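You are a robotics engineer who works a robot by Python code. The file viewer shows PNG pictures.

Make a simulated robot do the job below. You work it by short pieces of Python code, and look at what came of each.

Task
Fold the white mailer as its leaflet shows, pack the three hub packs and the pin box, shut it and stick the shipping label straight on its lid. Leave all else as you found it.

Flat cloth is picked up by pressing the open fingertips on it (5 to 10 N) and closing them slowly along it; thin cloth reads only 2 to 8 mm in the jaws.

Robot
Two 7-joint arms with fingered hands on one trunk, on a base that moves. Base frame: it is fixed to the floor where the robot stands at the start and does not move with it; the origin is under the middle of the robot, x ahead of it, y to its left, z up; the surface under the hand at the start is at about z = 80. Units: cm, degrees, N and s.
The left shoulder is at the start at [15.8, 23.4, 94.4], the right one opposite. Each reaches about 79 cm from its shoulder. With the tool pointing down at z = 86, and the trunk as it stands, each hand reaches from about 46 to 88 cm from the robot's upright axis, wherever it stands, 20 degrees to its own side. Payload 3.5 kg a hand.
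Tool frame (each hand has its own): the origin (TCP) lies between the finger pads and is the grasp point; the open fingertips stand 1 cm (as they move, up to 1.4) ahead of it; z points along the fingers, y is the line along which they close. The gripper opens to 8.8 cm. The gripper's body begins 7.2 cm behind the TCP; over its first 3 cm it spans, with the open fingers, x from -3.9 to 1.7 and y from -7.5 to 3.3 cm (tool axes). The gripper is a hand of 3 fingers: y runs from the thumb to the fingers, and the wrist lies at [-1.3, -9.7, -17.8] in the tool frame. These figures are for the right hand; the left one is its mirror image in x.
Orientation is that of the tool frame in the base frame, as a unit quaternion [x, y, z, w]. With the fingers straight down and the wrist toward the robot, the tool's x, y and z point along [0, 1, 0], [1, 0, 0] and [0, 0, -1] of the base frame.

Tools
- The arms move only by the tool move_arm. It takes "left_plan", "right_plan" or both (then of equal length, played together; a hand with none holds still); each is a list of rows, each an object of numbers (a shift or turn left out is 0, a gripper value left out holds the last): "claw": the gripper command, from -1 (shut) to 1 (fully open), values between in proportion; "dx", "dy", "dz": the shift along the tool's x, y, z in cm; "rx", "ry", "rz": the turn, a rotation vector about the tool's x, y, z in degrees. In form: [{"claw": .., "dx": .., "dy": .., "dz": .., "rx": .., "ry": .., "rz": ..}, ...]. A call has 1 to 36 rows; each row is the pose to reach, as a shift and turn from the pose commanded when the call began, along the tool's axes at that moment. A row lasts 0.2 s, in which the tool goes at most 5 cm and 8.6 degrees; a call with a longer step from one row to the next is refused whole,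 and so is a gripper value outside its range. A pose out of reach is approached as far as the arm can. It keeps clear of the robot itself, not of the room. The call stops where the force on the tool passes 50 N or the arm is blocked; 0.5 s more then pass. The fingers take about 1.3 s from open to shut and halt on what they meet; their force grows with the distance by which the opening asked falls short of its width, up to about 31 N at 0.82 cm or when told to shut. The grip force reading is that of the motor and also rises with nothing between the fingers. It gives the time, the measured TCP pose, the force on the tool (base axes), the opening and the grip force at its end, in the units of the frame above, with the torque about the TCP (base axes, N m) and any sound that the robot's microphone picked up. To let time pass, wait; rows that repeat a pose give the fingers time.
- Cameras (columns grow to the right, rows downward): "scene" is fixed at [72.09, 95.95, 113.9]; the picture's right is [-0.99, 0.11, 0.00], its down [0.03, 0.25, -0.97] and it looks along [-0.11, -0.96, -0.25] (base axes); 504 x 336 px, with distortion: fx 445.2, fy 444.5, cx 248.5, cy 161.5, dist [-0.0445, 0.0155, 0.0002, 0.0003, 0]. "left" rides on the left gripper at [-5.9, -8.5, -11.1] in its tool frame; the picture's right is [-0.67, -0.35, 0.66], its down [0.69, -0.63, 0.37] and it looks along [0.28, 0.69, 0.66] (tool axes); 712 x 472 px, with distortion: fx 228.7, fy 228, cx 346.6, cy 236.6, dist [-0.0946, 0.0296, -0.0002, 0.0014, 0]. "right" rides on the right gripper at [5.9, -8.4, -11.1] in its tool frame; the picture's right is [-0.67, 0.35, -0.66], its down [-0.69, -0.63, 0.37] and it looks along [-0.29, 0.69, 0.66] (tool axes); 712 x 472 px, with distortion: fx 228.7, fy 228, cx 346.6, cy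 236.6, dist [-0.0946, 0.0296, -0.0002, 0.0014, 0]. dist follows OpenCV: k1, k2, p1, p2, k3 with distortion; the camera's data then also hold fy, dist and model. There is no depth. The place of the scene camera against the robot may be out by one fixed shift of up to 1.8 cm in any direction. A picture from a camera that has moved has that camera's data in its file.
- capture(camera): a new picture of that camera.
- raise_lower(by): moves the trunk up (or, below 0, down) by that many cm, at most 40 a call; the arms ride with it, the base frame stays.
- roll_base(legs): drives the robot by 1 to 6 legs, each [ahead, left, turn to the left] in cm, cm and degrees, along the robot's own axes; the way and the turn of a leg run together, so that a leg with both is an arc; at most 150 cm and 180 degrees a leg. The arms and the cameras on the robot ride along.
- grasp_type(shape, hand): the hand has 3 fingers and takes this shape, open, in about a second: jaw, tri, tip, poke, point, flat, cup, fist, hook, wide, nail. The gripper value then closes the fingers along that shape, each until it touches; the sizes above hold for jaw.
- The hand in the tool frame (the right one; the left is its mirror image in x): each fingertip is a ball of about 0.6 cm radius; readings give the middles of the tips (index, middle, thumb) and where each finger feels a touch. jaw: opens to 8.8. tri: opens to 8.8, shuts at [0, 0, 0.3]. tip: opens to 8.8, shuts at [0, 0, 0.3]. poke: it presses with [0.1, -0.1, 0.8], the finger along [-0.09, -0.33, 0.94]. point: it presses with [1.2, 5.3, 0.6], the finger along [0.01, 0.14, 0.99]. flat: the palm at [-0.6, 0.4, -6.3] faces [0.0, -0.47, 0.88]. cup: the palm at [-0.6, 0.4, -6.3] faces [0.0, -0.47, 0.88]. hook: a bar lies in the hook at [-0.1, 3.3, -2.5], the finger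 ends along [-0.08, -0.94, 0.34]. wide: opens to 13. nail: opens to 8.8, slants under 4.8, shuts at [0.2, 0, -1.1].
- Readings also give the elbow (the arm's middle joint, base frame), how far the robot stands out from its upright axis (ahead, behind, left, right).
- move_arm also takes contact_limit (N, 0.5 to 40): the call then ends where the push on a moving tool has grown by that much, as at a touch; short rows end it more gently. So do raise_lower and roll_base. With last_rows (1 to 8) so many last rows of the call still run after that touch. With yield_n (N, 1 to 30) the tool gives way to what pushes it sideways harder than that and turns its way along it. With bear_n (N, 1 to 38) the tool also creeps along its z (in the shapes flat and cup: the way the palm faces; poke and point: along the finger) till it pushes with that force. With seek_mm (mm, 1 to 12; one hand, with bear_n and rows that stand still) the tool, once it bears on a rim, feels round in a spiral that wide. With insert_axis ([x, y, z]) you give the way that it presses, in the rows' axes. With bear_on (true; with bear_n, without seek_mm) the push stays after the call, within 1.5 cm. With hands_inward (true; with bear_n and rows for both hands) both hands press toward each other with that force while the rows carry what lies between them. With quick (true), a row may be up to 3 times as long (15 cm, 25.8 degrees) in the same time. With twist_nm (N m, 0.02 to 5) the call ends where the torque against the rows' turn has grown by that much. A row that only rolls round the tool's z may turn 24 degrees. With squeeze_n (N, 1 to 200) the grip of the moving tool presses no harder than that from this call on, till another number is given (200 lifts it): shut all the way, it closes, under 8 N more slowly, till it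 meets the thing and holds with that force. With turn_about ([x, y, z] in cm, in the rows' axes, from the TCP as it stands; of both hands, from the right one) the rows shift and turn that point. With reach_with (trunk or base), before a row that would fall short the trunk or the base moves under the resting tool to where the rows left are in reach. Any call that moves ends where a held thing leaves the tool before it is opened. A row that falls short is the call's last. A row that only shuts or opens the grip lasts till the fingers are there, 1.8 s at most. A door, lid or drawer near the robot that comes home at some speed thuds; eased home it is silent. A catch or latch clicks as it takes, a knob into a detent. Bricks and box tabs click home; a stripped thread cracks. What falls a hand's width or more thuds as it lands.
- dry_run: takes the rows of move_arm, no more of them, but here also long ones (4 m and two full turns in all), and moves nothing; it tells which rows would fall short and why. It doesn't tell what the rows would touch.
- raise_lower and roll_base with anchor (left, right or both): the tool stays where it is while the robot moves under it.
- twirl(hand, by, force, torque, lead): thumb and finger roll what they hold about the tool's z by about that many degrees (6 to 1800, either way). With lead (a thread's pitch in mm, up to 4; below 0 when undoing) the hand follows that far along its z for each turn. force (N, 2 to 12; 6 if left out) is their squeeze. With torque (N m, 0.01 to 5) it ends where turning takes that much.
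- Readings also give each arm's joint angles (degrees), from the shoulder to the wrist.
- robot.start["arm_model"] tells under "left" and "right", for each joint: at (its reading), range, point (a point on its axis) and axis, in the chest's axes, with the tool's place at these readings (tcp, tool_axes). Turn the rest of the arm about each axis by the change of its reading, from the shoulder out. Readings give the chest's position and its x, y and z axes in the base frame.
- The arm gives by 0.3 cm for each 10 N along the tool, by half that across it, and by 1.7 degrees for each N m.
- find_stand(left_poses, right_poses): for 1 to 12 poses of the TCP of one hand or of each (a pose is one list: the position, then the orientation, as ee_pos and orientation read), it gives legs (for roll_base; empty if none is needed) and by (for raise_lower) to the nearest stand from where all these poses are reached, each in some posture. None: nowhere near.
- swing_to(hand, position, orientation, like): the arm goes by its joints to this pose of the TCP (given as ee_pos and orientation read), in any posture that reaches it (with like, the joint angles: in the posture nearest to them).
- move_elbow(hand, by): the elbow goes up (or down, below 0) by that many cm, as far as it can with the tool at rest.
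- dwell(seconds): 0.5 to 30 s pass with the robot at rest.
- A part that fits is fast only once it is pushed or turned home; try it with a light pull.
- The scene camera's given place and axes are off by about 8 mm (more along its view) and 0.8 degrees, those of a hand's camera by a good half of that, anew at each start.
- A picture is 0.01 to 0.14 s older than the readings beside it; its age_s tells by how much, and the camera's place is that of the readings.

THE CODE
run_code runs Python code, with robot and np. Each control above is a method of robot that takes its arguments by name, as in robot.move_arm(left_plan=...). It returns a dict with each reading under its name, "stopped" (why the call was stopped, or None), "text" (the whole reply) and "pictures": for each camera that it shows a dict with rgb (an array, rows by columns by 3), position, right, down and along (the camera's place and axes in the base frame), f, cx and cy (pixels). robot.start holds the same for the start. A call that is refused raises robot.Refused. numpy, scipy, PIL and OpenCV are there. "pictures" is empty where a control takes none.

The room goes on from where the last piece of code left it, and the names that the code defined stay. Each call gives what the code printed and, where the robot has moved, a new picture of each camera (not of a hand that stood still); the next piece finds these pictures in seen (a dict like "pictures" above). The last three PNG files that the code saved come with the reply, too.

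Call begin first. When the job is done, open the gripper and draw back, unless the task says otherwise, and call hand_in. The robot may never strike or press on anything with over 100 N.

Request:
begin()

```text
The code runs in /workdir/runs/start0.
clock: 0.0
left_ee_pos: [50.72, 26.68, 96.71]
left_orientation: [0.706, 0.708, -0.001, 0.0]
left_wrist_force: [-0.3, 0.5, -0.6]
left_moment: [-0.03, 0.02, -0.02]
left_width: 8.76
left_finger_force: 0.1
left_shape: jaw
left_fingertips: [[-0.42, 4.88, 0.2], [0.85, 4.99, 0.3], [0.05, -5.03, 0.12]]
left_joint angles: [97.6, 95.0, -30.3, 124.7, 129.4, -116.1, 95.6]
left_elbow: [27.41, 50.04, 102.49]
right_ee_pos: [46.04, -13.03, 99.96]
right_orientation: [0.707, 0.707, -0.001, -0.001]
right_wrist_force: [-0.4, -0.1, 0.3]
right_moment: [-0.03, 0.0, 0.04]
right_width: 8.75
right_finger_force: 0.1
right_shape: jaw
right_fingertips: [[0.53, 4.88, 0.12], [-0.92, 5.0, 0.32], [0.06, -4.96, 0.1]]
right_joint angles: [139.8, 76.0, -63.3, 127.4, -125.2, 122.8, -138.9]
right_elbow: [33.82, -41.82, 110.68]
trunk travel left (down, up): [-5.0, 40.5]
robot x, y, heading: [-0.18, 0.08, 0.0]
stands out: [57.1, 24.7, 56.9, 48.6]
chest position: [10.05, -0.02, 94.73]
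chest axes: [[0.908, -0.0002, -0.4189], [0.0, 1.0, -0.0005], [0.4189, 0.0004, 0.908]]
at 0 s; pictures: scene, right, left
```

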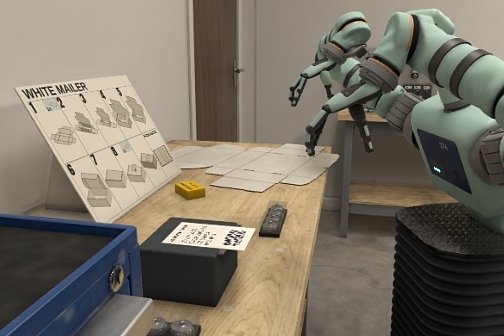

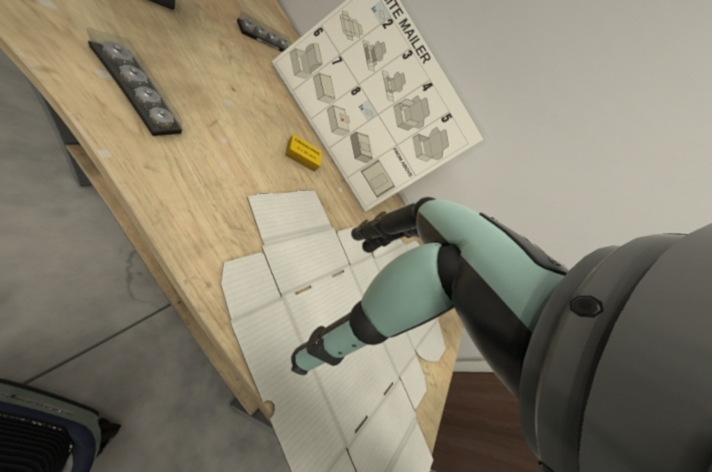

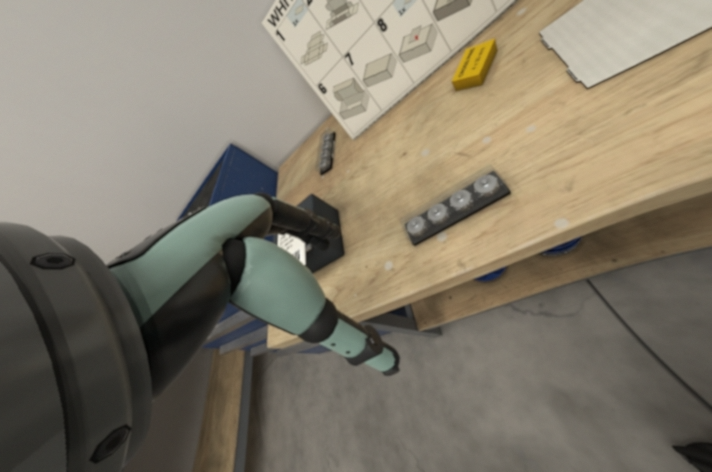

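```python
import numpy as np, cv2, os, json
from PIL import Image
print(os.getcwd(), os.listdir('.'))
st=robot.start
print(st.keys())
for k,v in st['pictures'].items():
    print(k,{kk:(vv if kk!='rgb' else vv.shape) for kk,vv in v.items()})
print(json.dumps(st['arm_model'],default=str))
print([m for m in dir(robot) if not m.startswith('_')])
def save(img,name,scale=1,crop=None):
    a=np.asarray(img)
    if crop is not None:
        x0,y0,x1,y1=crop; a=a[y0:y1,x0:x1]
    if scale!=1: a=cv2.resize(a,None,fx=scale,fy=scale,interpolation=cv2.INTER_CUBIC)
    Image.fromarray(a).save(name)
save(st['pictures']['scene']['rgb'],'a.png',3)
save(st['pictures']['right']['rgb'],'b.png',4,(250,0,510,230))
```

```text
/workdir/runs/start0 ['now.json', '.link', '.new', '.mark', '.shown', 'printed.txt', 'pics']
dict_keys(['stopped', 'text', 'clock', 'left_ee_pos', 'left_orientation', 'left_wrist_force', 'left_moment', 'left_width', 'left_finger_force', 'left_shape', 'left_fingertips', 'left_joint angles', 'left_elbow', 'right_ee_pos', 'right_orientation', 'right_wrist_force', 'right_moment', 'right_width', 'right_finger_force', 'right_shape', 'right_fingertips', 'right_joint angles', 'right_elbow', 'trunk travel left (down, up)', 'robot x, y, heading', 'stands out', 'chest position', 'chest axes', 'pictures', 'arm_model'])
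scene {'position': array([ 72.09,  95.95, 113.9 ]), 'right': array([-0.9937,  0.1123,  0.    ]), 'down': array([ 0.0277,  0.2451, -0.9691]), 'along': array([-0.1089, -0.963 , -0.2466]), 'f': 445.2, 'cx': 248.5, 'cy': 161.5, 'fy': 444.5, 'dist': array([-0.0445,  0.0155,  0.0002,  0.0003,  0.    ]), 'model': 'radial', 'age_s': 0.075, 'rgb': (336, 504, 3)}
right {'position': array([ 37.65,  -7.12, 110.99]), 'right': array([ 0.3503, -0.6692,  0.6553]), 'down': array([-0.6295, -0.6863, -0.3643]), 'along': array([ 0.6936, -0.2849, -0.6617]), 'f': 228.7, 'cx': 346.6, 'cy': 236.6, 'fy': 228.0, 'dist': array([-0.0946,  0.0296, -0.0002,  0.0014,  0.    ]), 'model': 'radial', 'age_s': 0.023, 'rgb': (472, 712, 3)}
left {'position': array([ 42.2 ,  20.88, 107.76]), 'right': array([-0.3484, -0.671 , -0.6545]), 'down': array([-0.6315,  0.684 , -0.3651]), 'along': array([ 0.6927,  0.2861, -0.662 ]), 'f': 228.7, 'cx': 346.6, 'cy': 236.6, 'fy': 228.0, 'dist': array([-0.0946,  0.0296, -0.0002,  0.0014,  0.    ]), 'model': 'radial', 'age_s': 0.04, 'rgb': (472, 712, 3)}
{"left": {"at": [97.57, 95.01, -30.3, 124.75, 129.42, -116.05, 95.61], "range": [[-66.0, 170.0], [-23.0, 147.0], [-147.0, 147.0], [2.0, 144.0], [-164.0, 164.0], [-164.0, 164.0], [-172.0, 172.0]], "point": [[3.52, 17.26, -0.01], [5.48, 23.33, 2.15], [7.36, 31.69, 5.01], [12.8, 50.12, 14.15], [15.61, 44.06, 21.03], [19.25, 27.83, 31.1], [24.1, 27.84, 28.51]], "axis": [[0.0016, -0.9552, -0.2959], [-0.1361, -0.2934, 0.9463], [-0.2074, -0.9256, -0.3168], [0.905, -0.0586, -0.4213], [-0.1869, 0.8349, -0.5177], [-0.8467, 0.0837, -0.5254], [-0.8826, -0.0008, 0.4702]], "slides": [false, false, false, false, false, false, false], "tcp": [35.53, 26.58, 19.06], "tool_axes": [[-0.0011, 1.0, -0.0002], [0.9067, 0.001, 0.4219], [0.4219, 0.0003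, -0.9066]]}, "right": {"at": [139.83, 75.96, -63.27, 127.45, -125.22, 122.77, -138.9], "range": [[-66.0, 170.0], [-23.0, 147.0], [-147.0, 147.0], [2.0, 144.0], [-164.0, 164.0], [-164.0, 164.0], [-172.0, 172.0]], "point": [[3.53, -17.35, -0.03], [4.8, -23.05, 3.33], [7.79, -29.37, 9.05], [15.2, -42.11, 24.4], [15.43, -33.5, 28.63], [13.76, -14.42, 31.94], [18.61, -14.42, 29.36]], "axis": [[-0.0012, -0.9555, 0.2951], [0.7671, -0.1902, -0.6127], [0.3316, -0.7, 0.6324], [-0.9321, -0.1397, 0.3341], [-0.0861, 0.9816, 0.1703], [0.1736, 0.6527, -0.7375], [0.8826, 0.0004, -0.4702]], "slides": [false, false, false, false, false, false, false], "tcp": [30.04, -13.14, 19.91], "tool_axes": [[-0.0004, 1.0, 0.0001], [0.9066, 0.0003, 0.4219], [0.4219, 0.0003, -0.9066]]}}
['Refused', 'start']
at 0 s; pictures: a.png, b.png
```

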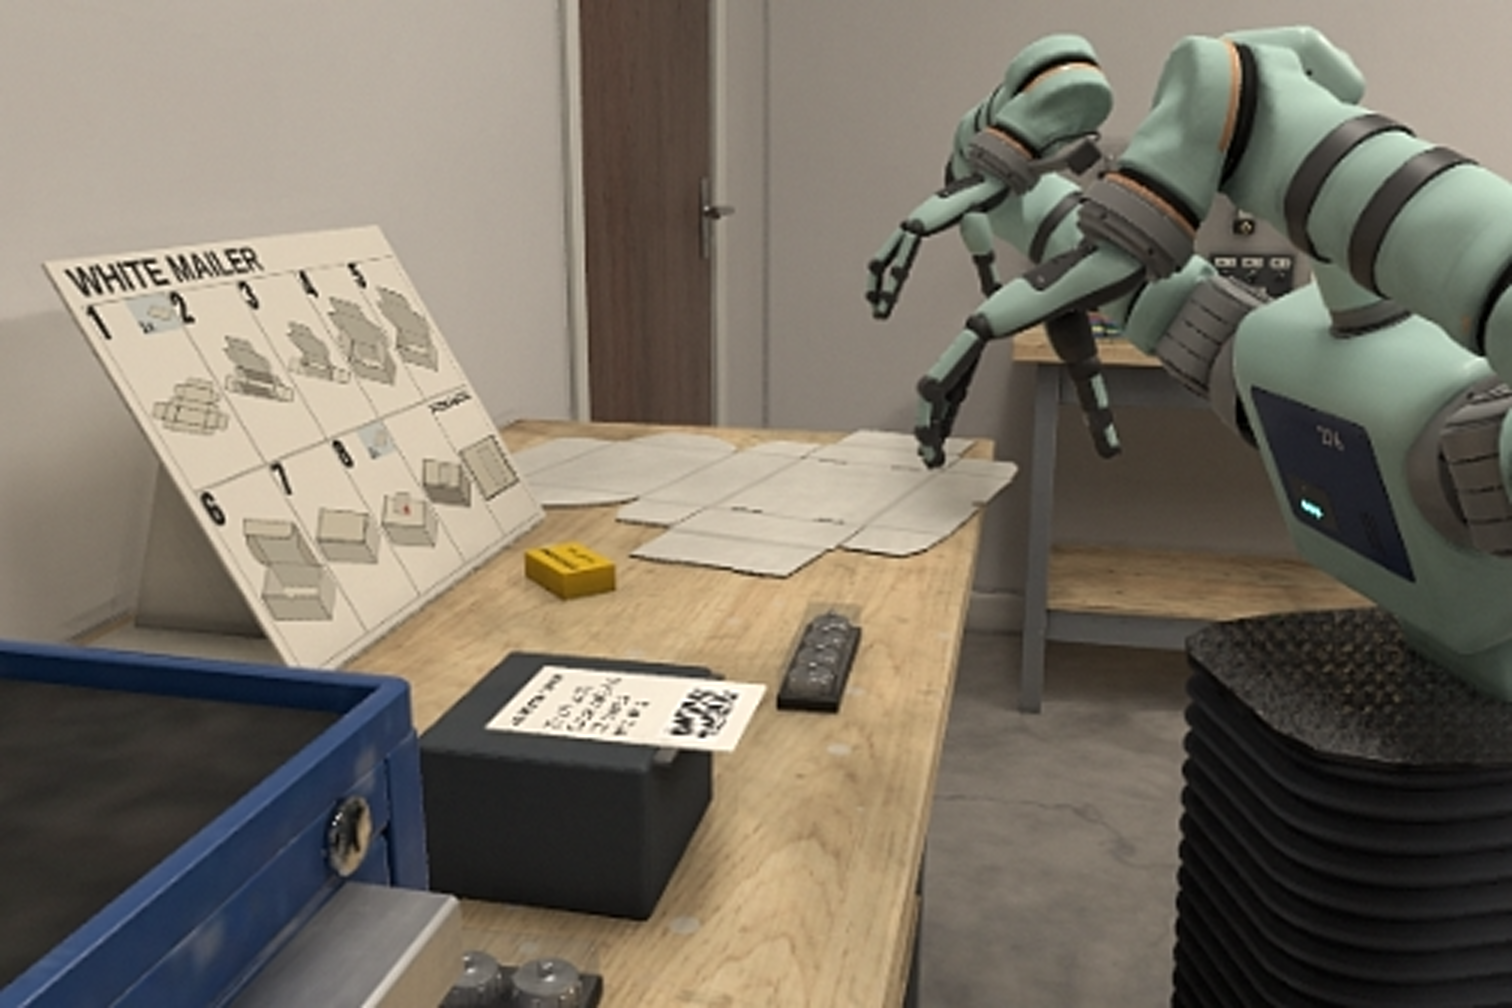

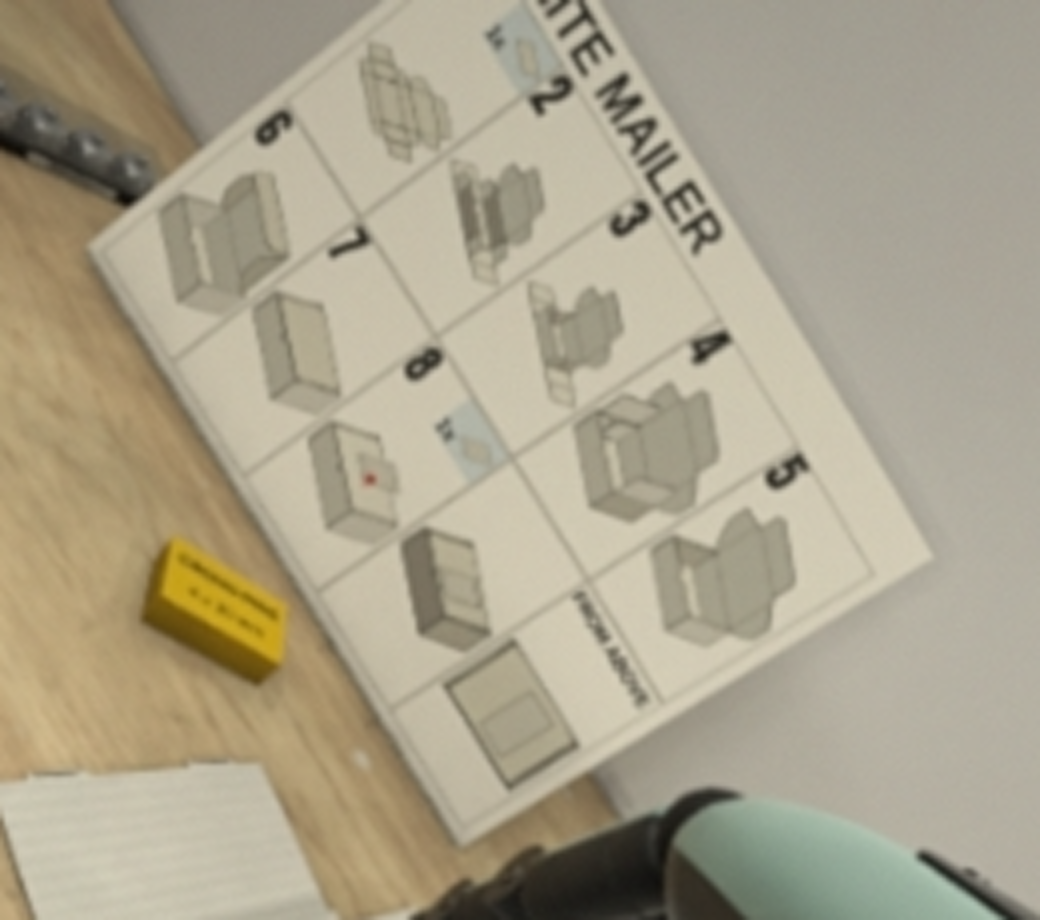

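```python
lib = r'''
import numpy as np, cv2
from PIL import Image
from scipy.spatial.transform import Rotation as Rot, Slerp
def save(img,name,scale=1,crop=None):
    a=np.asarray(img)
    if crop is not None:
        x0,y0,x1,y1=crop; a=a[max(y0,0):y1,max(x0,0):x1]
    if scale!=1: a=cv2.resize(a,None,fx=scale,fy=scale,interpolation=cv2.INTER_CUBIC)
    Image.fromarray(a).save(name)
def Kof(p): return np.array([[p['f'],0,p['cx']],[0,p['fy'],p['cy']],[0,0,1.]])
def Rof(p): return np.array([p['right'],p['down'],p['along']],float)
def proj(p,X):
    X=np.asarray(X,float); sh=X.shape[:-1]; X=X.reshape(-1,3)
    c=(X-np.asarray(p['position']))@Rof(p).T
    z=np.where(c[:,2]>1e-3,c[:,2],np.nan)
    x=c[:,0]/z;y=c[:,1]/z; r2=x*x+y*y
    k1,k2,p1,p2,k3=p['dist']
    f=1+k1*r2+k2*r2*r2+k3*r2**3
    xd=x*f+2*p1*x*y+p2*(r2+2*x*x); yd=y*f+p1*(r2+2*y*y)+2*p2*x*y
    return np.stack([p['f']*xd+p['cx'],p['fy']*yd+p['cy']],-1).reshape(sh+(2,))
def ray(p,uv):
    uv=np.asarray(uv,float).reshape(-1,1,2)
    n=cv2.undistortPointsIter(uv,Kof(p),np.asarray(p['dist'],float),None,None,(cv2.TERM_CRITERIA_COUNT|cv2.TERM_CRITERIA_EPS,100,1e-9)).reshape(-1,2)
    d=np.c_[n,np.ones(len(n))]@Rof(p)
    return d/np.linalg.norm(d,axis=1,keepdims=True)
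def onz(p,uv,z=80):
    d=ray(p,uv); o=np.asarray(p['position'],float)
    return (o+d*((z-o[2])/d[:,2])[:,None]).squeeze()
def onplane(p,uv,P0,n):
    d=ray(p,uv); o=np.asarray(p['position'],float); n=np.asarray(n,float)
    return (o+d*(((np.asarray(P0)-o)@n)/(d@n))[:,None]).squeeze()
def tri(obs):
    A=np.zeros((3,3));b=np.zeros(3);L=[]
    for p,uv in obs:
        d=ray(p,uv)[0];o=np.asarray(p['position'],float);M=np.eye(3)-np.outer(d,d);A+=M;b+=M@o;L.append((M,o))
    X=np.linalg.solve(A,b)
    return X,[round(float(np.linalg.norm(M@(X-o))),2) for M,o in L]
def rectify(p,O,U,V,w,h,s=10):
    # O top-left, U right, V down
    u,v=np.meshgrid(np.arange(int(w*s))/s,np.arange(int(h*s))/s)
    X=np.asarray(O,float)+u[...,None]*np.asarray(U,float)+v[...,None]*np.asarray(V,float)
    uv=np.nan_to_num(proj(p,X),nan=-100).clip(-1000,5000).astype(np.float32)
    return cv2.remap(np.ascontiguousarray(p['rgb']),uv[...,0],uv[...,1],cv2.INTER_CUBIC)
def topmap(p,x0,x1,y0,y1,z=80,s=10,grid=5,lines=True):
    # up = +x, left = +y
    im=rectify(p,[x1,y1,z],[0,-1,0],[-1,0,0],y1-y0,x1-x0,s).copy()
    if grid:
        ov=im.copy()
        for x in np.arange(np.ceil(x0/grid)*grid,x1+.01,grid):
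            r=int(round((x1-x)*s))
            cv2.line(ov,(0,r),(im.shape[1] if lines else 12,r),(0,160,255),1)
        for y in np.arange(np.ceil(y0/grid)*grid,y1+.01,grid):
            c=int(round((y1-y)*s))
            cv2.line(ov,(c,0),(c,im.shape[0] if lines else 12),(0,160,255),1)
        im=cv2.addWeighted(ov,.35,im,.65,0)
        for x in np.arange(np.ceil(x0/grid)*grid,x1+.01,grid):
            cv2.putText(im,'%g'%x,(2,int(round((x1-x)*s))-2),0,.42,(255,0,0),1,cv2.LINE_AA)
        for y in np.arange(np.ceil(y0/grid)*grid,y1+.01,grid):
            cv2.putText(im,'%g'%y,(int(round((y1-y)*s))+2,12),0,.42,(255,0,0),1,cv2.LINE_AA)
    return im
def virt(p,look=None,f=400,w=900,h=700,up=(0,0,1)):
    # upright pinhole view from the same place
    o=np.asarray(p['position'],float)
    a=np.asarray(p['along'],float) if look is None else np.asarray(look,float)-o
    a=a/np.linalg.norm(a); r=np.cross(a,up); r/=np.linalg.norm(r); d=np.cross(a,r)
    u,v=np.meshgrid((np.arange(w)-w/2)/f,(np.arange(h)-h/2)/f)
    X=o+a+u[...,None]*r+v[...,None]*d
    uv=np.nan_to_num(proj(p,X),nan=-100).clip(-1000,5000).astype(np.float32)
    im=cv2.remap(np.ascontiguousarray(p['rgb']),uv[...,0],uv[...,1],cv2.INTER_CUBIC)
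    return dict(rgb=im,position=o,right=r,down=d,along=a,f=f,fy=f,cx=w/2,cy=h/2,dist=np.zeros(5))
'''
open('lib.py','w').write(lib); exec(lib)
P0=robot.start['pictures']
save(topmap(P0['right'],40,125,-70,60,s=9),'a.png')
save(topmap(P0['left'],40,125,-30,100,s=9),'b.png')
save(topmap(P0['scene'],40,125,-70,80,s=8),'c.png')
```

```text
at 0 s; pictures: a.png, b.png, c.png
```

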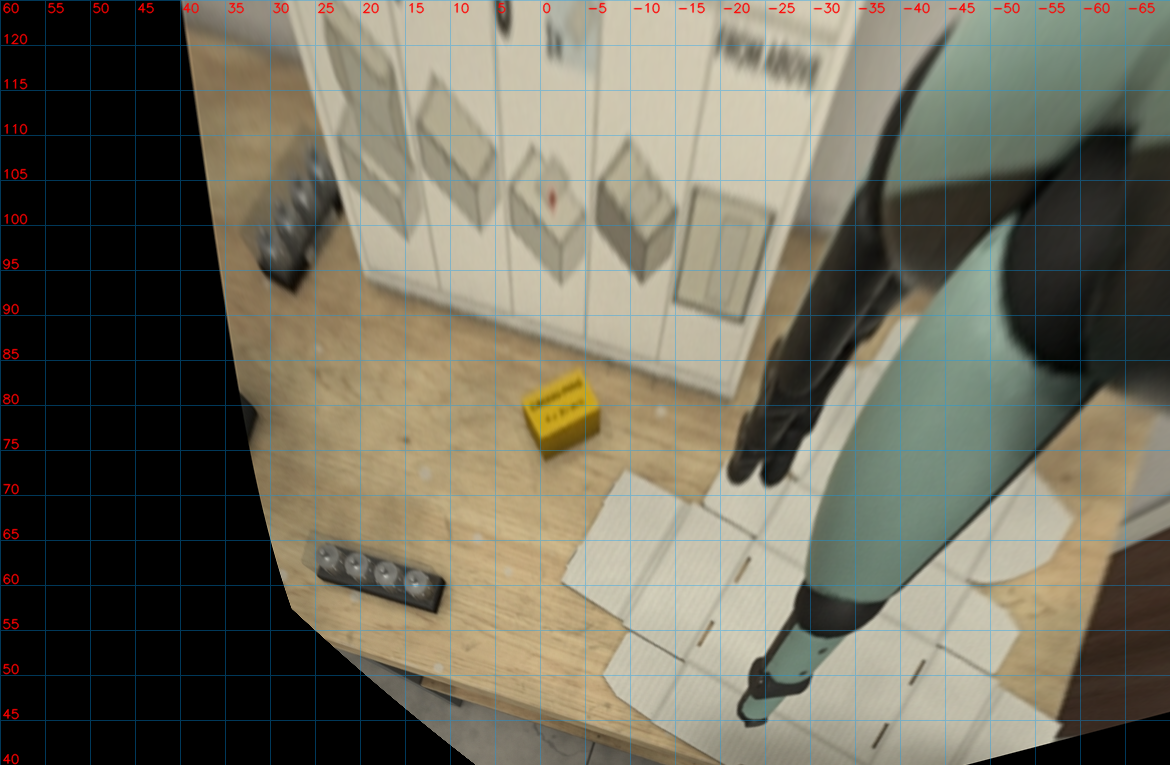

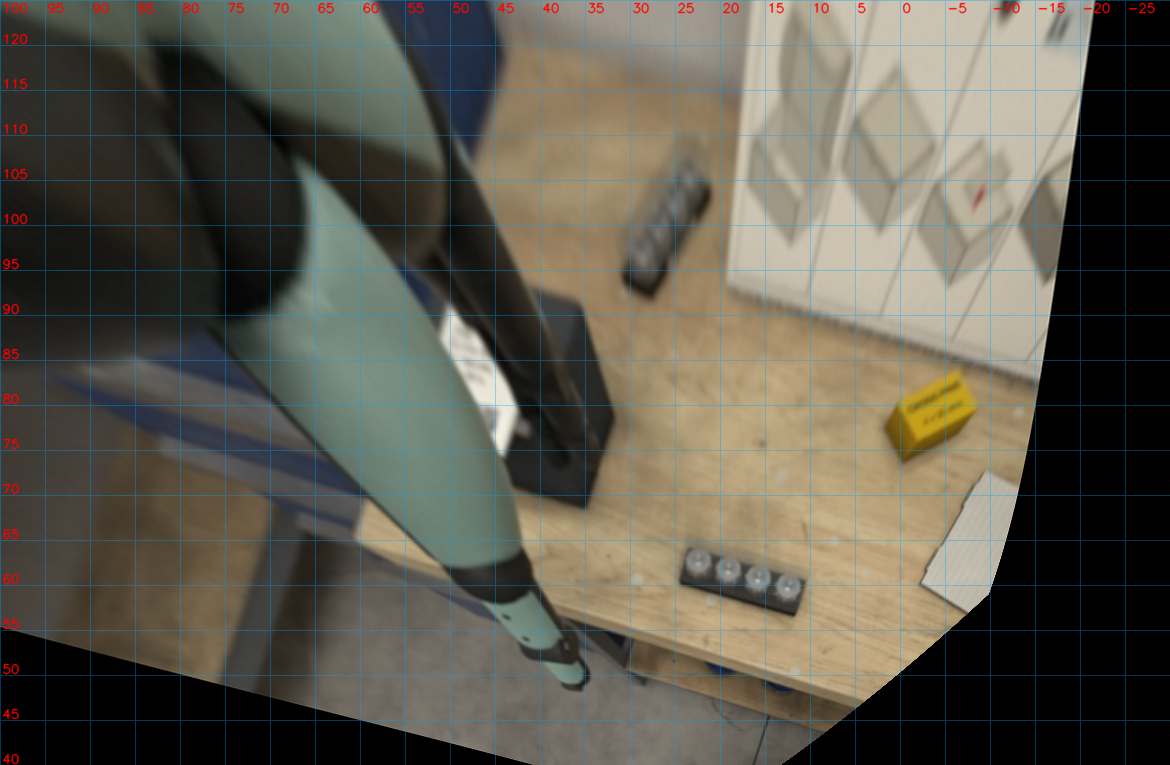

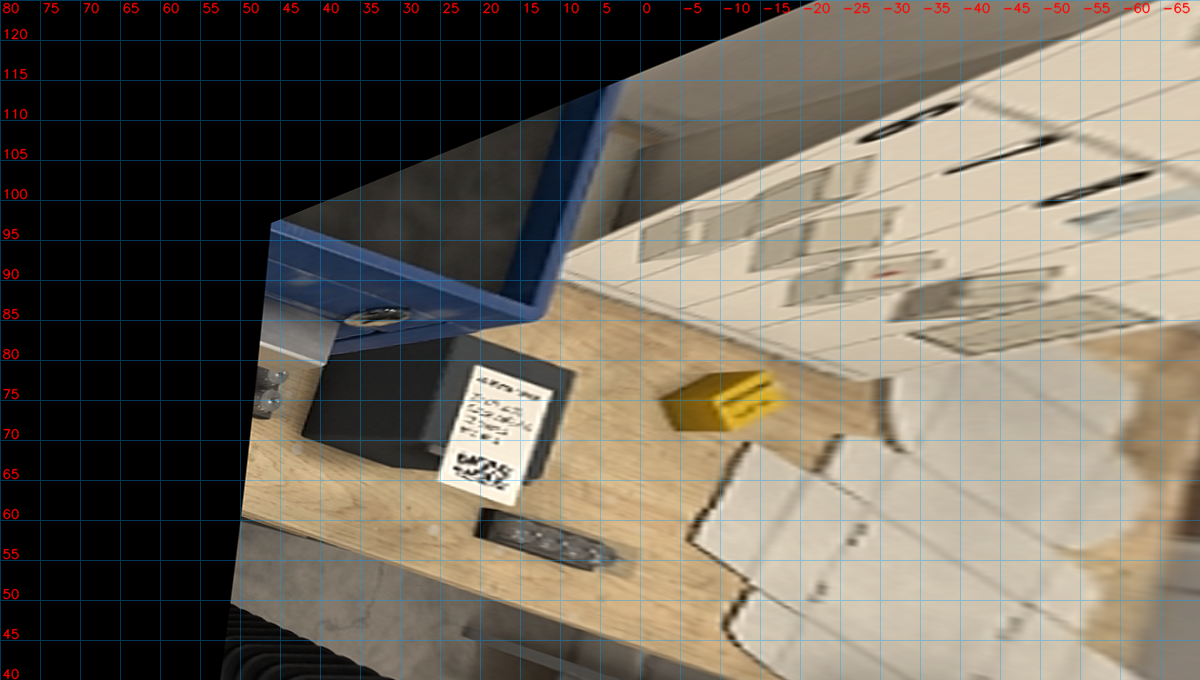

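```python
lib2 = r'''
S={}
def upd(r):
    for k,v in r.items():
        if k not in('pictures','text'): S[k]=v
    S['text']=r.get('text'); 
    for k,v in (r.get('pictures') or {}).items(): PIC[k]=v
    return r
PIC={}
def pose(h): return np.array(S[h+'_ee_pos'],float),Rot.from_quat(S[h+'_orientation']).as_matrix()
def Rz(a): return Rot.from_euler('z',a,degrees=True).as_matrix()
def Rax(ax,a):
    ax=np.asarray(ax,float); return Rot.from_rotvec(ax/np.linalg.norm(ax)*np.radians(a)).as_matrix()
DOWN=np.array([[0,1,0],[1,0,0],[0,0,-1.]]).T
def Ryz(y,z):
    z=np.asarray(z,float);z=z/np.linalg.norm(z);y=np.asarray(y,float);y=y-z*(y@z);y/=np.linalg.norm(y)
    return np.c_[np.cross(y,z),y,z]
def quat(R): return Rot.from_matrix(R).as_quat().tolist()
def row(p0,R0,p,R,claw=None):
    d=R0.T@(np.asarray(p,float)-p0); rv=Rot.from_matrix(R0.T@R).as_rotvec(degrees=True)
    r=dict(dx=float(d[0]),dy=float(d[1]),dz=float(d[2]),rx=float(rv[0]),ry=float(rv[1]),rz=float(rv[2]))
    if claw is not None: r['claw']=float(claw)
    return r
def nsteps(p0,R0,p,R,step,ang):
    return max(1,int(np.ceil(max(np.linalg.norm(np.asarray(p)-p0)/step,np.degrees(Rot.from_matrix(R0.T@R).magnitude())/ang)-1e-6)))
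def interp(p0,R0,p,R,n):
    rv=Rot.from_matrix(R0.T@R).as_rotvec()
    return [(p0+(np.asarray(p,float)-p0)*(i/n),R0@Rot.from_rotvec(rv*i/n).as_matrix()) for i in range(1,n+1)]
def densify(h,wps,step=3,ang=7):
    p0,R0=pose(h); out=[]
    for p,R in wps:
        if R is None: R=R0
        if p is None: p=p0
        p=np.asarray(p,float)
        out+=interp(p0,R0,p,R,nsteps(p0,R0,p,R,step,ang)); p0,R0=p,R
    return out
def brief(hs=('left','right')):
    if isinstance(hs,str): hs=(hs,)
    for h in hs:
        p,R=pose(h)
        ex={k:v for k,v in S.items() if k.startswith(h) and ('touch' in k or 'feel' in k)}
        print(h,'p',p.round(2),'y',R[:,1].round(2),'z',R[:,2].round(2),'F',S[h+'_wrist_force'],'w',S[h+'_width'],'ff',S[h+'_finger_force'],'q',np.round(S[h+'_joint angles']).astype(int).tolist(),'stop',S.get('stopped'))
def path(h,wps,step=3,ang=7,claw=None,hold=0,quiet=False,**kw):
    ps=densify(h,wps,step,ang); ps+= [ps[-1]]*hold
    r=None
    for i in range(0,len(ps),36):
        p0,R0=pose(h)
        r=upd(robot.move_arm(**{h+'_plan':[row(p0,R0,p,R,claw) for p,R in ps[i:i+36]]},**kw))
        if r['stopped']: break
    if not quiet: brief(h)
    return r
def go(h,p=None,R=None,**kw): return path(h,[(p,R)],**kw)
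def rel(h,d,**kw): 
    p0,R0=pose(h); return path(h,[(p0+np.asarray(d,float),R0)],**kw)
def grip(h,c,**kw):
    r=upd(robot.move_arm(**{h+'_plan':[dict(claw=float(c))]},**kw)); brief(h); return r
def cw(w): return float(np.clip(w/8.8*2-1,-1,1))
def dry(h,wps):
    p0,R0=pose(h)
    r=robot.dry_run(**{h+'_plan':[row(p0,R0,p,R if R is not None else R0) for p,R in wps]})
    return r['text']
def cap(c):
    r=robot.capture(camera=c); upd(r); return r['pictures'][c]
CAMP={'right':np.array([5.9,-8.4,-11.1]),'left':np.array([-5.9,-8.5,-11.1])}
'''
open('lib2.py','w').write(lib2); exec(lib2)
upd(robot.start)
print(tri([(P0['right'],(365.5,211)),(P0['scene'],(181,172))]))
print(tri([(P0['right'],(483,139)),(P0['scene'],(127,75))]))
print(tri([(P0['right'],(272.5,61)),(P0['left'],(353,138))]))
print(tri([(P0['left'],(262,22)),(P0['scene'],(15,87))]))
print(dry('right',[([65,-13,105],DOWN)]))
print(dry('left',[([70,20,105],Rz(-40)@DOWN)]))
```

```text
(array([ 77.38605048, -20.28344023,  82.11493168]), [0.42, 0.42])
(array([ 90.39317607, -24.56133383, 107.14271185]), [0.16, 0.16])
(array([93.78176039, 19.0759369 , 80.17689497]), [0.29, 0.29])
(array([103.59196893,  15.06343111, 107.08187579]), [0.58, 0.58])
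every row is in reach
right fingertips at the last pose, as now bent (base frame): [[69.8, -12.6, 104.9], [69.9, -14.0, 104.8], [59.9, -13.1, 105.0]]
every row is in reach
left fingertips at the last pose, as now bent (base frame): [[73.3, 16.4, 105.0], [74.2, 17.4, 104.9], [66.0, 23.1, 105.1]]
at 0 s; pictures: scene
```

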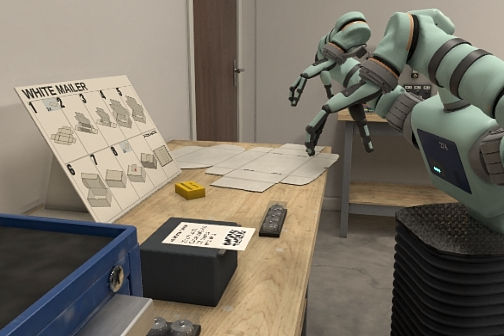

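```python
r=upd(robot.raise_lower(by=15)); print(r['text'])
R=Rz(-10)@DOWN
print(dry('right',[([70,-13,103],R)]))
go('right',[70,-13,103],R)
p=PIC['right']
LO=np.array([103.6,15.1,107.1]);LU=np.array([90.4,-24.6,107.1])-LO;LU/=np.linalg.norm(LU);LV=np.array([93.6,19.1,80.2])-LO;LV-=LU*(LV@LU);LV/=np.linalg.norm(LV)
save(rectify(p,LO-2*LU-2*LV,LU,LV,47,34,30),'a.png')
```

```text
clock: 2.5
left_ee_pos: [50.79, 26.66, 111.65]
left_orientation: [0.707, 0.708, -0.002, -0.001]
left_wrist_force: [-0.6, -0.1, -0.1]
left_moment: [0.03, 0.03, 0.05]
left_width: 8.76
left_finger_force: 0.1
left_shape: jaw
left_fingertips: [[-0.42, 4.88, 0.2], [0.85, 4.99, 0.3], [0.05, -5.03, 0.12]]
left_joint angles: [89.4, 84.9, -48.8, 114.5, 113.6, -102.2, 84.5]
left_elbow: [23.46, 48.95, 120.52]
right_ee_pos: [46.16, -13.08, 114.76]
right_orientation: [0.706, 0.708, -0.001, 0.002]
right_wrist_force: [0.6, 0.1, -0.3]
right_moment: [0.02, 0.0, -0.01]
right_width: 8.76
right_finger_force: 0.0
right_shape: jaw
right_fingertips: [[0.53, 4.88, 0.12], [-0.92, 5.0, 0.32], [0.06, -4.96, 0.1]]
right_joint angles: [122.8, 71.1, -75.1, 119.6, -124.5, 104.0, -135.8]
right_elbow: [27.35, -41.49, 128.95]
trunk travel left (down, up): [-20.0, 25.5]
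robot x, y, heading: [-0.19, 0.08, 0.0]
stands out: [57.2, 23.0, 55.4, 47.7]
chest position: [2.47, -0.01, 112.13]
chest axes: [[0.9848, -0.0001, -0.1734], [0.0, 1.0, -0.0005], [0.1734, 0.0005, 0.9848]]
every row is in reach
right fingertips at the last pose, as now bent (base frame): [[74.7, -13.4, 103.0], [74.5, -14.8, 102.9], [64.8, -12.2, 103.1]]
right p [ 69.86 -13.02 102.9 ] y [ 0.98 -0.18 -0.01] z [-0.01  0.01 -1.  ] F [-0.2, 0.4, -0.1] w 8.77 ff 0.1 q [107, 42, -83, 64, -130, 82, -144] stop None
at 5 s; pictures: scene, right, left, a.png
```

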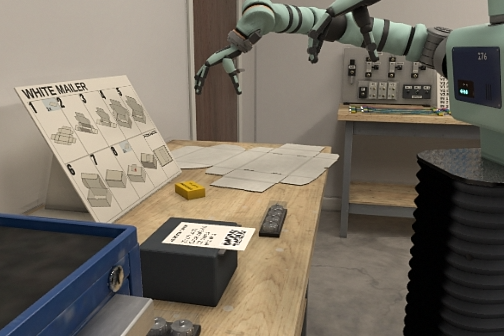

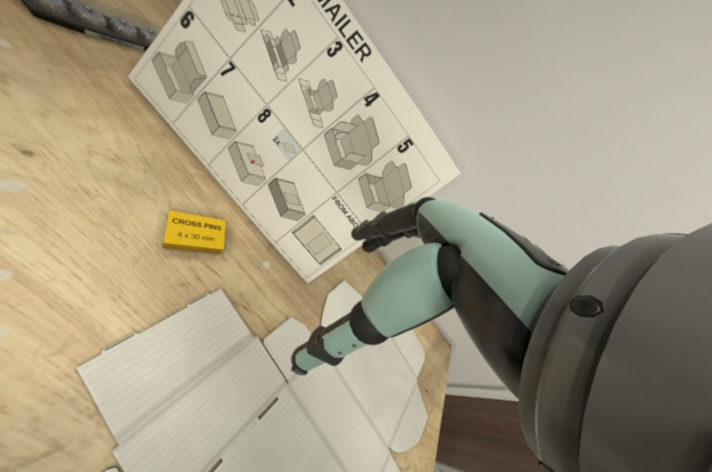

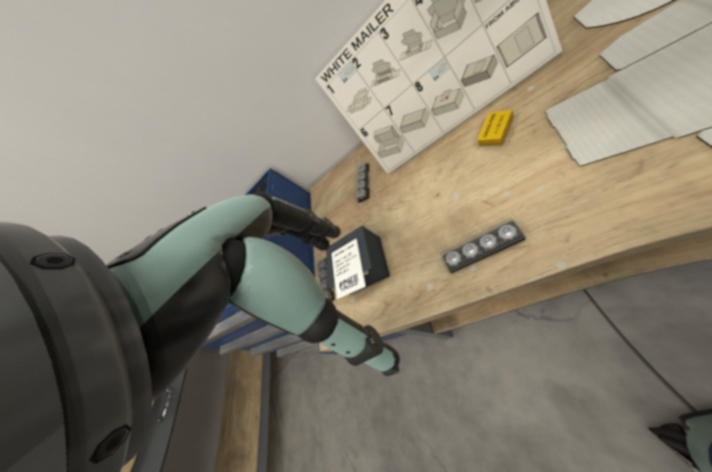

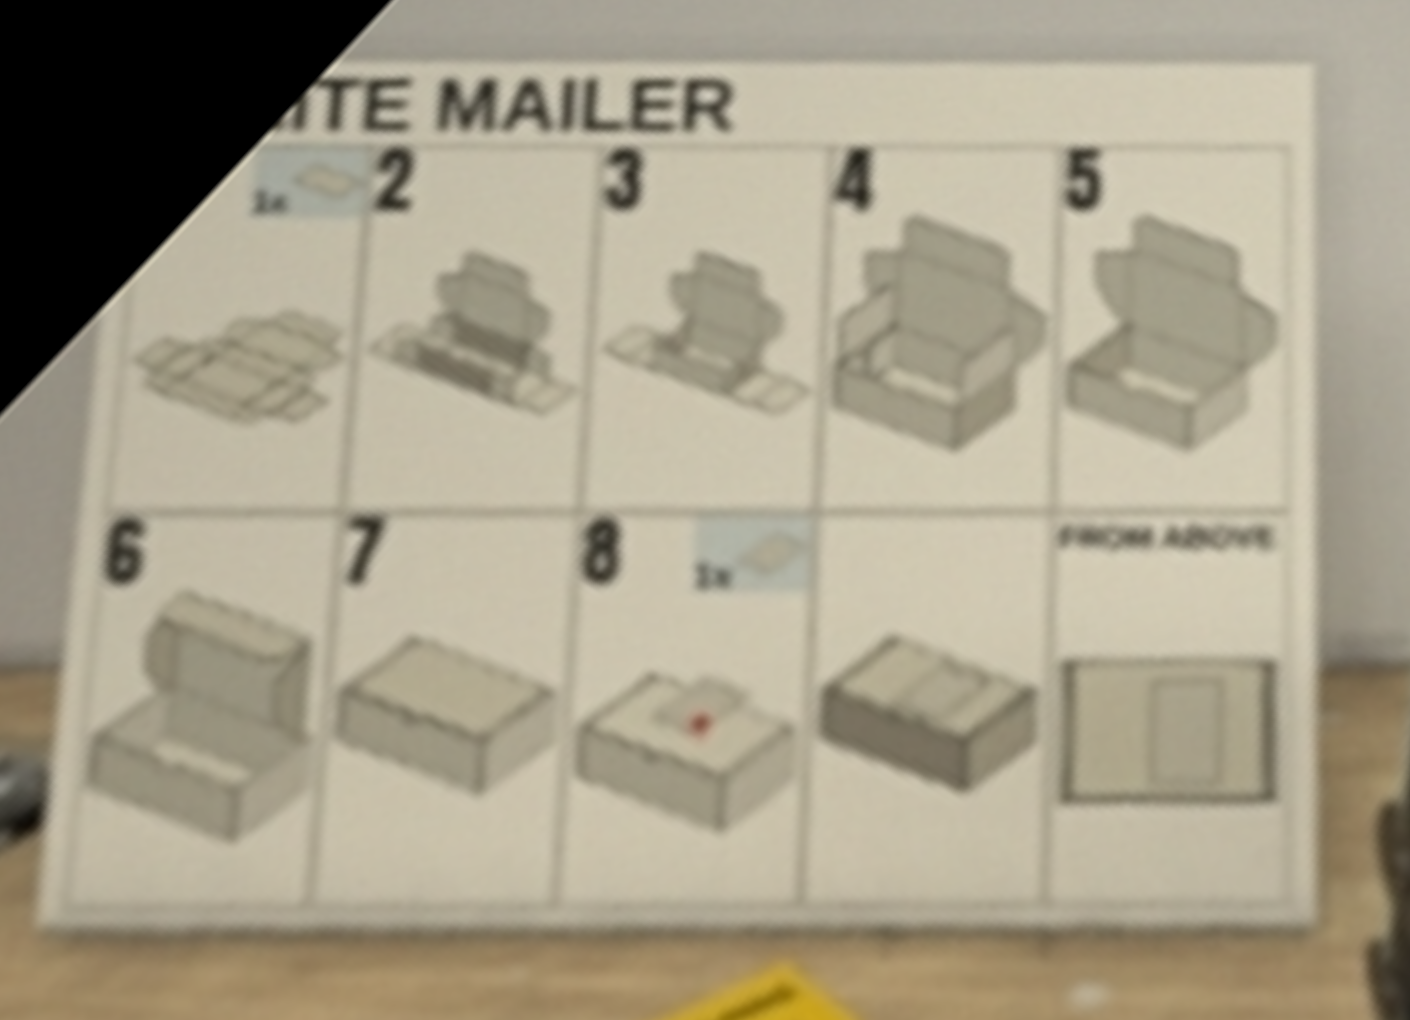

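```python
V1=PIC['right']
go('right',[75,-11,99],Rz(5)@DOWN)
V2=PIC['right']
save(rectify(V2,LO+12*LU-0*LV,LU,LV,32,31,40),'a.png')
print(dry('right',[([77,4,101],Rz(12)@DOWN)]))
```

```text
right p [ 74.78 -10.95  99.19] y [1.   0.08 0.  ] z [ 0. -0. -1.] F [1.2, 0.0, 0.1] w 8.77 ff 0.0 q [102, 30, -78, 38, -120, 68, -169] stop None
right hand would fall short: row 1 (row 1: joint 7 at its end (1 is at the shoulder); short by 12.4 cm and 6.0 degrees; no clear posture reaches the last pose from here; it does with the base 10.0 cm ahead and 0.0 to the left and the trunk moved by -15.0; with reach_with the robot looks for a place from which the rows are in reach)
right fingertips at the last pose, as now bent (base frame): [[81.8, 5.5, 100.9], [82.2, 4.1, 100.8], [72.2, 2.9, 101.0]]
at 7 s; pictures: scene, right, a.png
```

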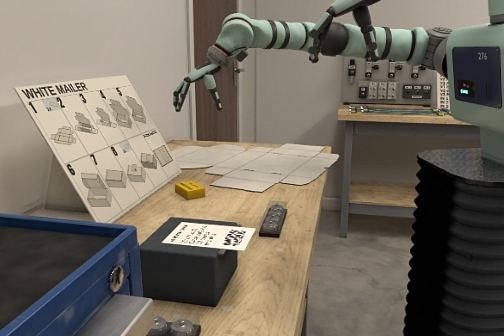

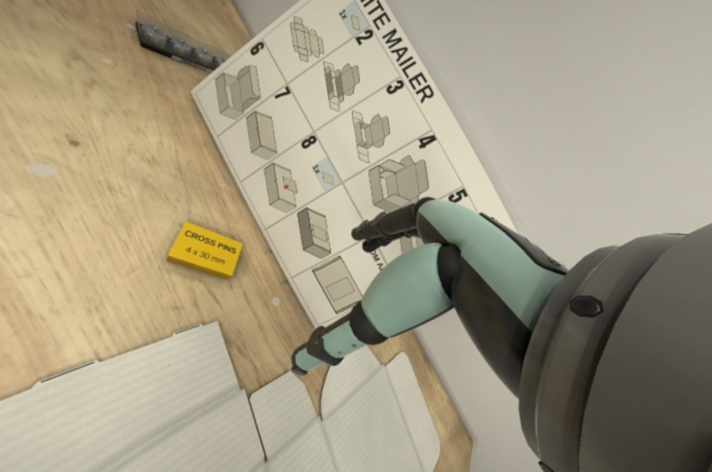

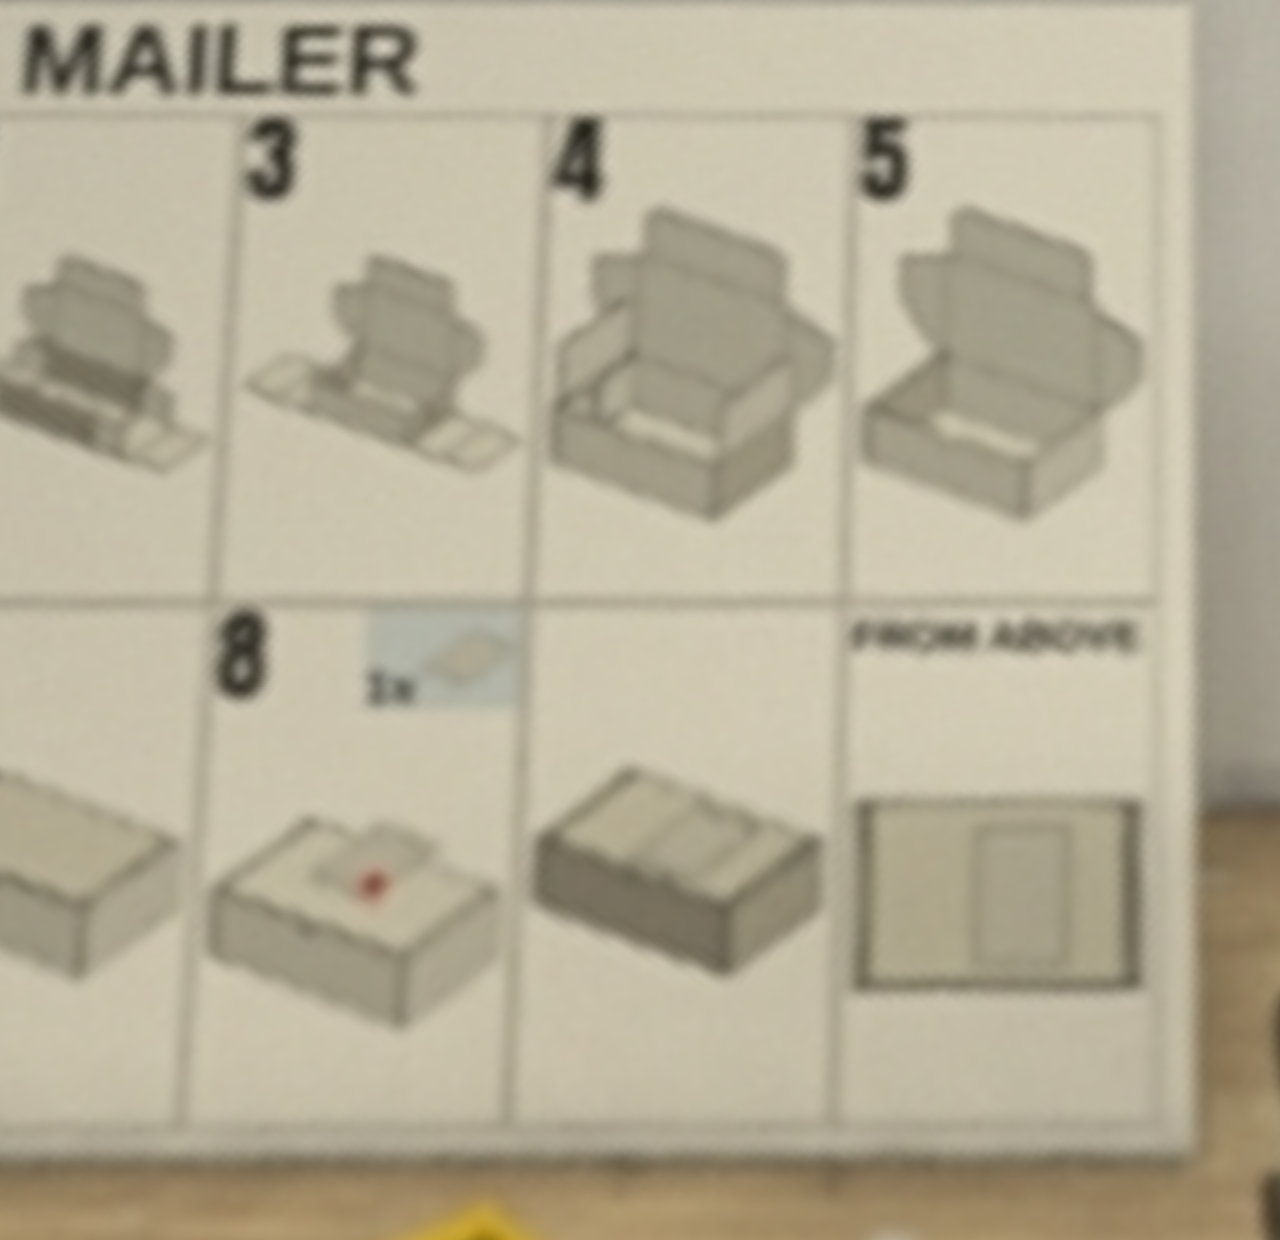

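```python
print(V1['position'],V2['position'],seen['right']['position'],V1 is V2)
print(S['text'])
V2=seen['right']
save(rectify(V2,LO-3*LU-0*LV,LU,LV,36,31,40),'a.png')
```

```text
[ 37.65  -7.12 110.99] [ 37.65  -7.12 110.99] [ 65.83  -5.88 110.17] True
clock: 6.9
left_ee_pos: [50.8, 26.8, 111.73]
left_orientation: [0.707, 0.708, -0.001, 0.0]
left_wrist_force: [-0.5, 0.5, -1.0]
left_moment: [0.04, -0.02, 0.01]
left_width: 8.76
left_finger_force: 0.0
left_shape: jaw
left_fingertips: [[-0.42, 4.88, 0.2], [0.85, 4.99, 0.3], [0.05, -5.03, 0.12]]
left_joint angles: [89.6, 85.1, -48.7, 114.9, 113.7, -102.3, 84.7]
left_elbow: [23.09, 48.78, 120.35]
right_ee_pos: [74.78, -10.95, 99.19]
right_orientation: [0.676, 0.736, 0.001, 0.002]
right_wrist_force: [1.2, 0.0, 0.1]
right_moment: [-0.02, -0.04, 0.01]
right_width: 8.77
right_finger_force: 0.0
right_shape: jaw
right_fingertips: [[0.53, 4.88, 0.12], [-0.92, 5.0, 0.32], [0.06, -4.96, 0.1]]
right_joint angles: [102.0, 29.6, -77.9, 38.2, -119.9, 68.3, -169.2]
right_elbow: [38.33, -24.95, 116.12]
right joints allow a turn about the tool's z of: [30.0, 0.0]
trunk travel left (down, up): [-20.0, 25.5]
robot x, y, heading: [-0.18, 0.08, 0.0]
stands out: [81.3, 23.0, 55.4, 31.6]
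chest position: [2.55, 0.04, 112.18]
chest axes: [[0.9847, -0.0001, -0.1741], [0.0, 1.0, -0.0007], [0.1741, 0.0007, 0.9847]]
at 7 s; pictures: a.png
```

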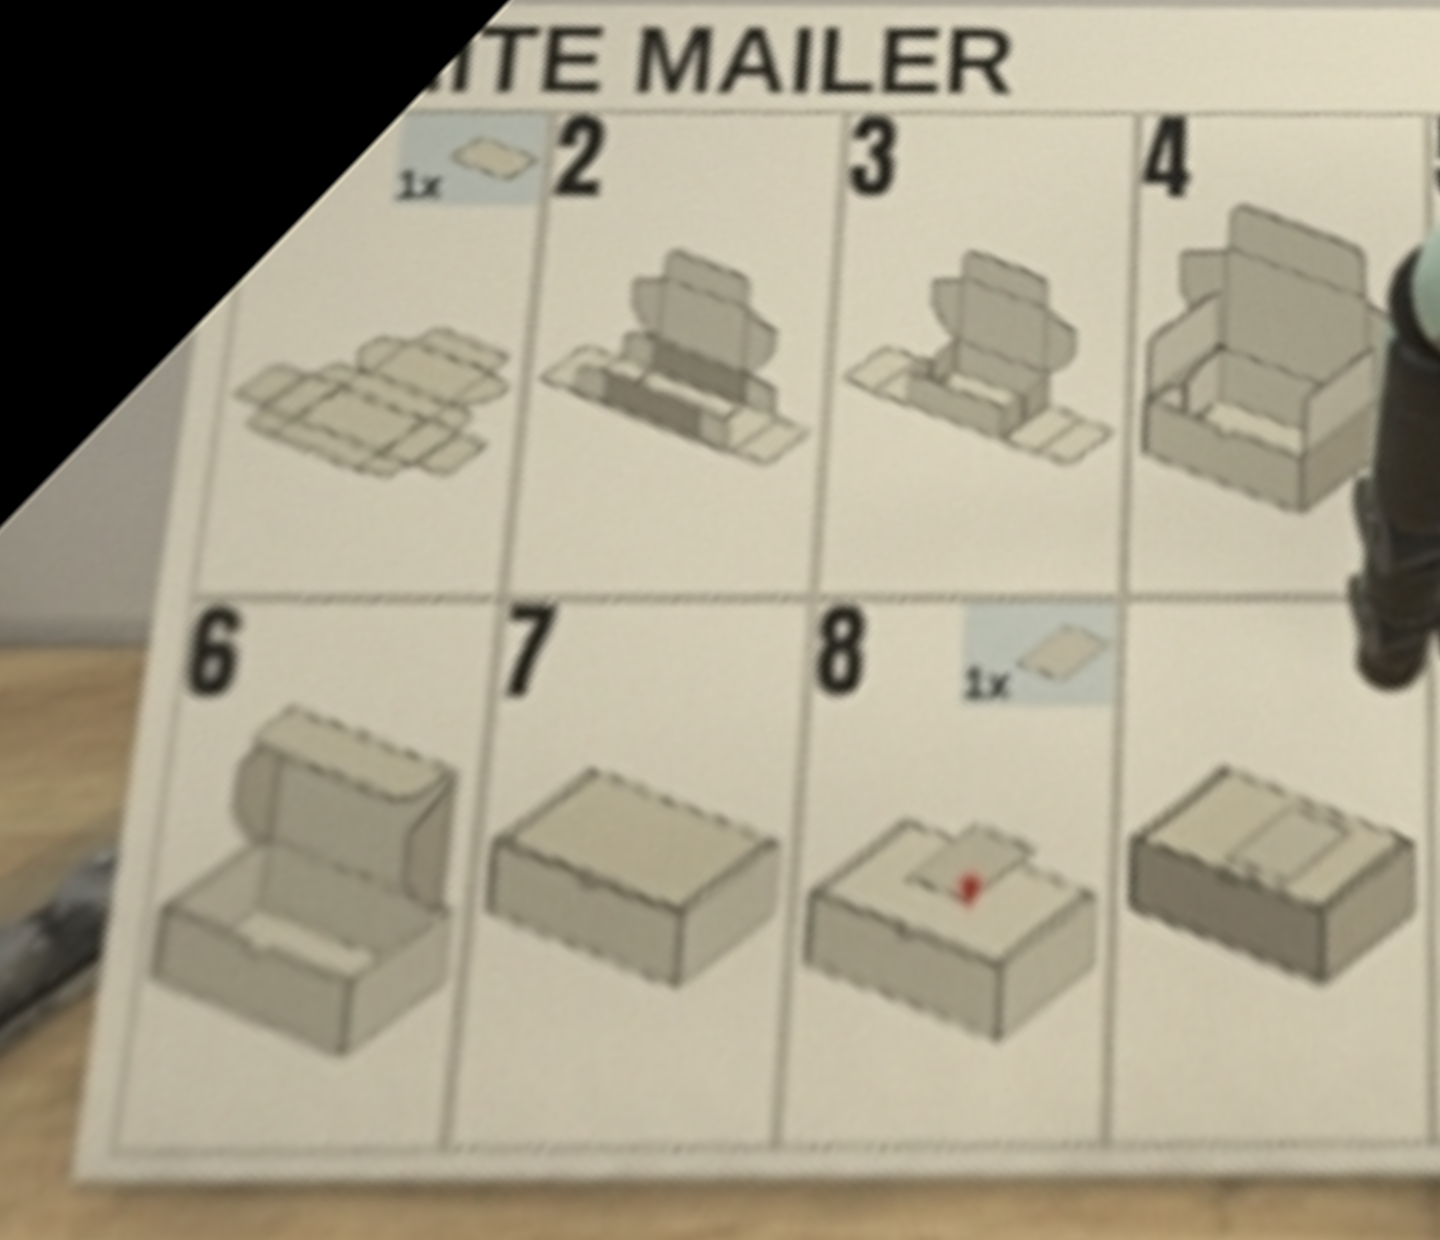

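```python
LEAF=V2
R=Rz(-30)@Rax([0,1,0],20)@DOWN
print(R[:,2])
print(dry('right',[([55,-25,112],DOWN),([48,-42,112],R)]))
path('right',[([55,-25,112],DOWN),([48,-42,112],R)],step=4)
A1=cap('right')
save(topmap(A1,25,95,-75,10,s=13),'a.png')
```

```text
[-0.29619813  0.17101007 -0.93969262]
every row is in reach
right fingertips at the last pose, as now bent (base frame): [[52.5, -44.0, 110.3], [51.8, -45.2, 110.2], [44.2, -39.8, 113.8]]
right p [ 48.1  -41.97 111.98] y [ 0.82 -0.47 -0.34] z [-0.29  0.17 -0.94] F [0.7, 0.6, 0.1] w 8.77 ff 0.1 q [112, 96, -83, 93, -121, 114, -167] stop None
at 11 s; pictures: scene, right, a.png
```

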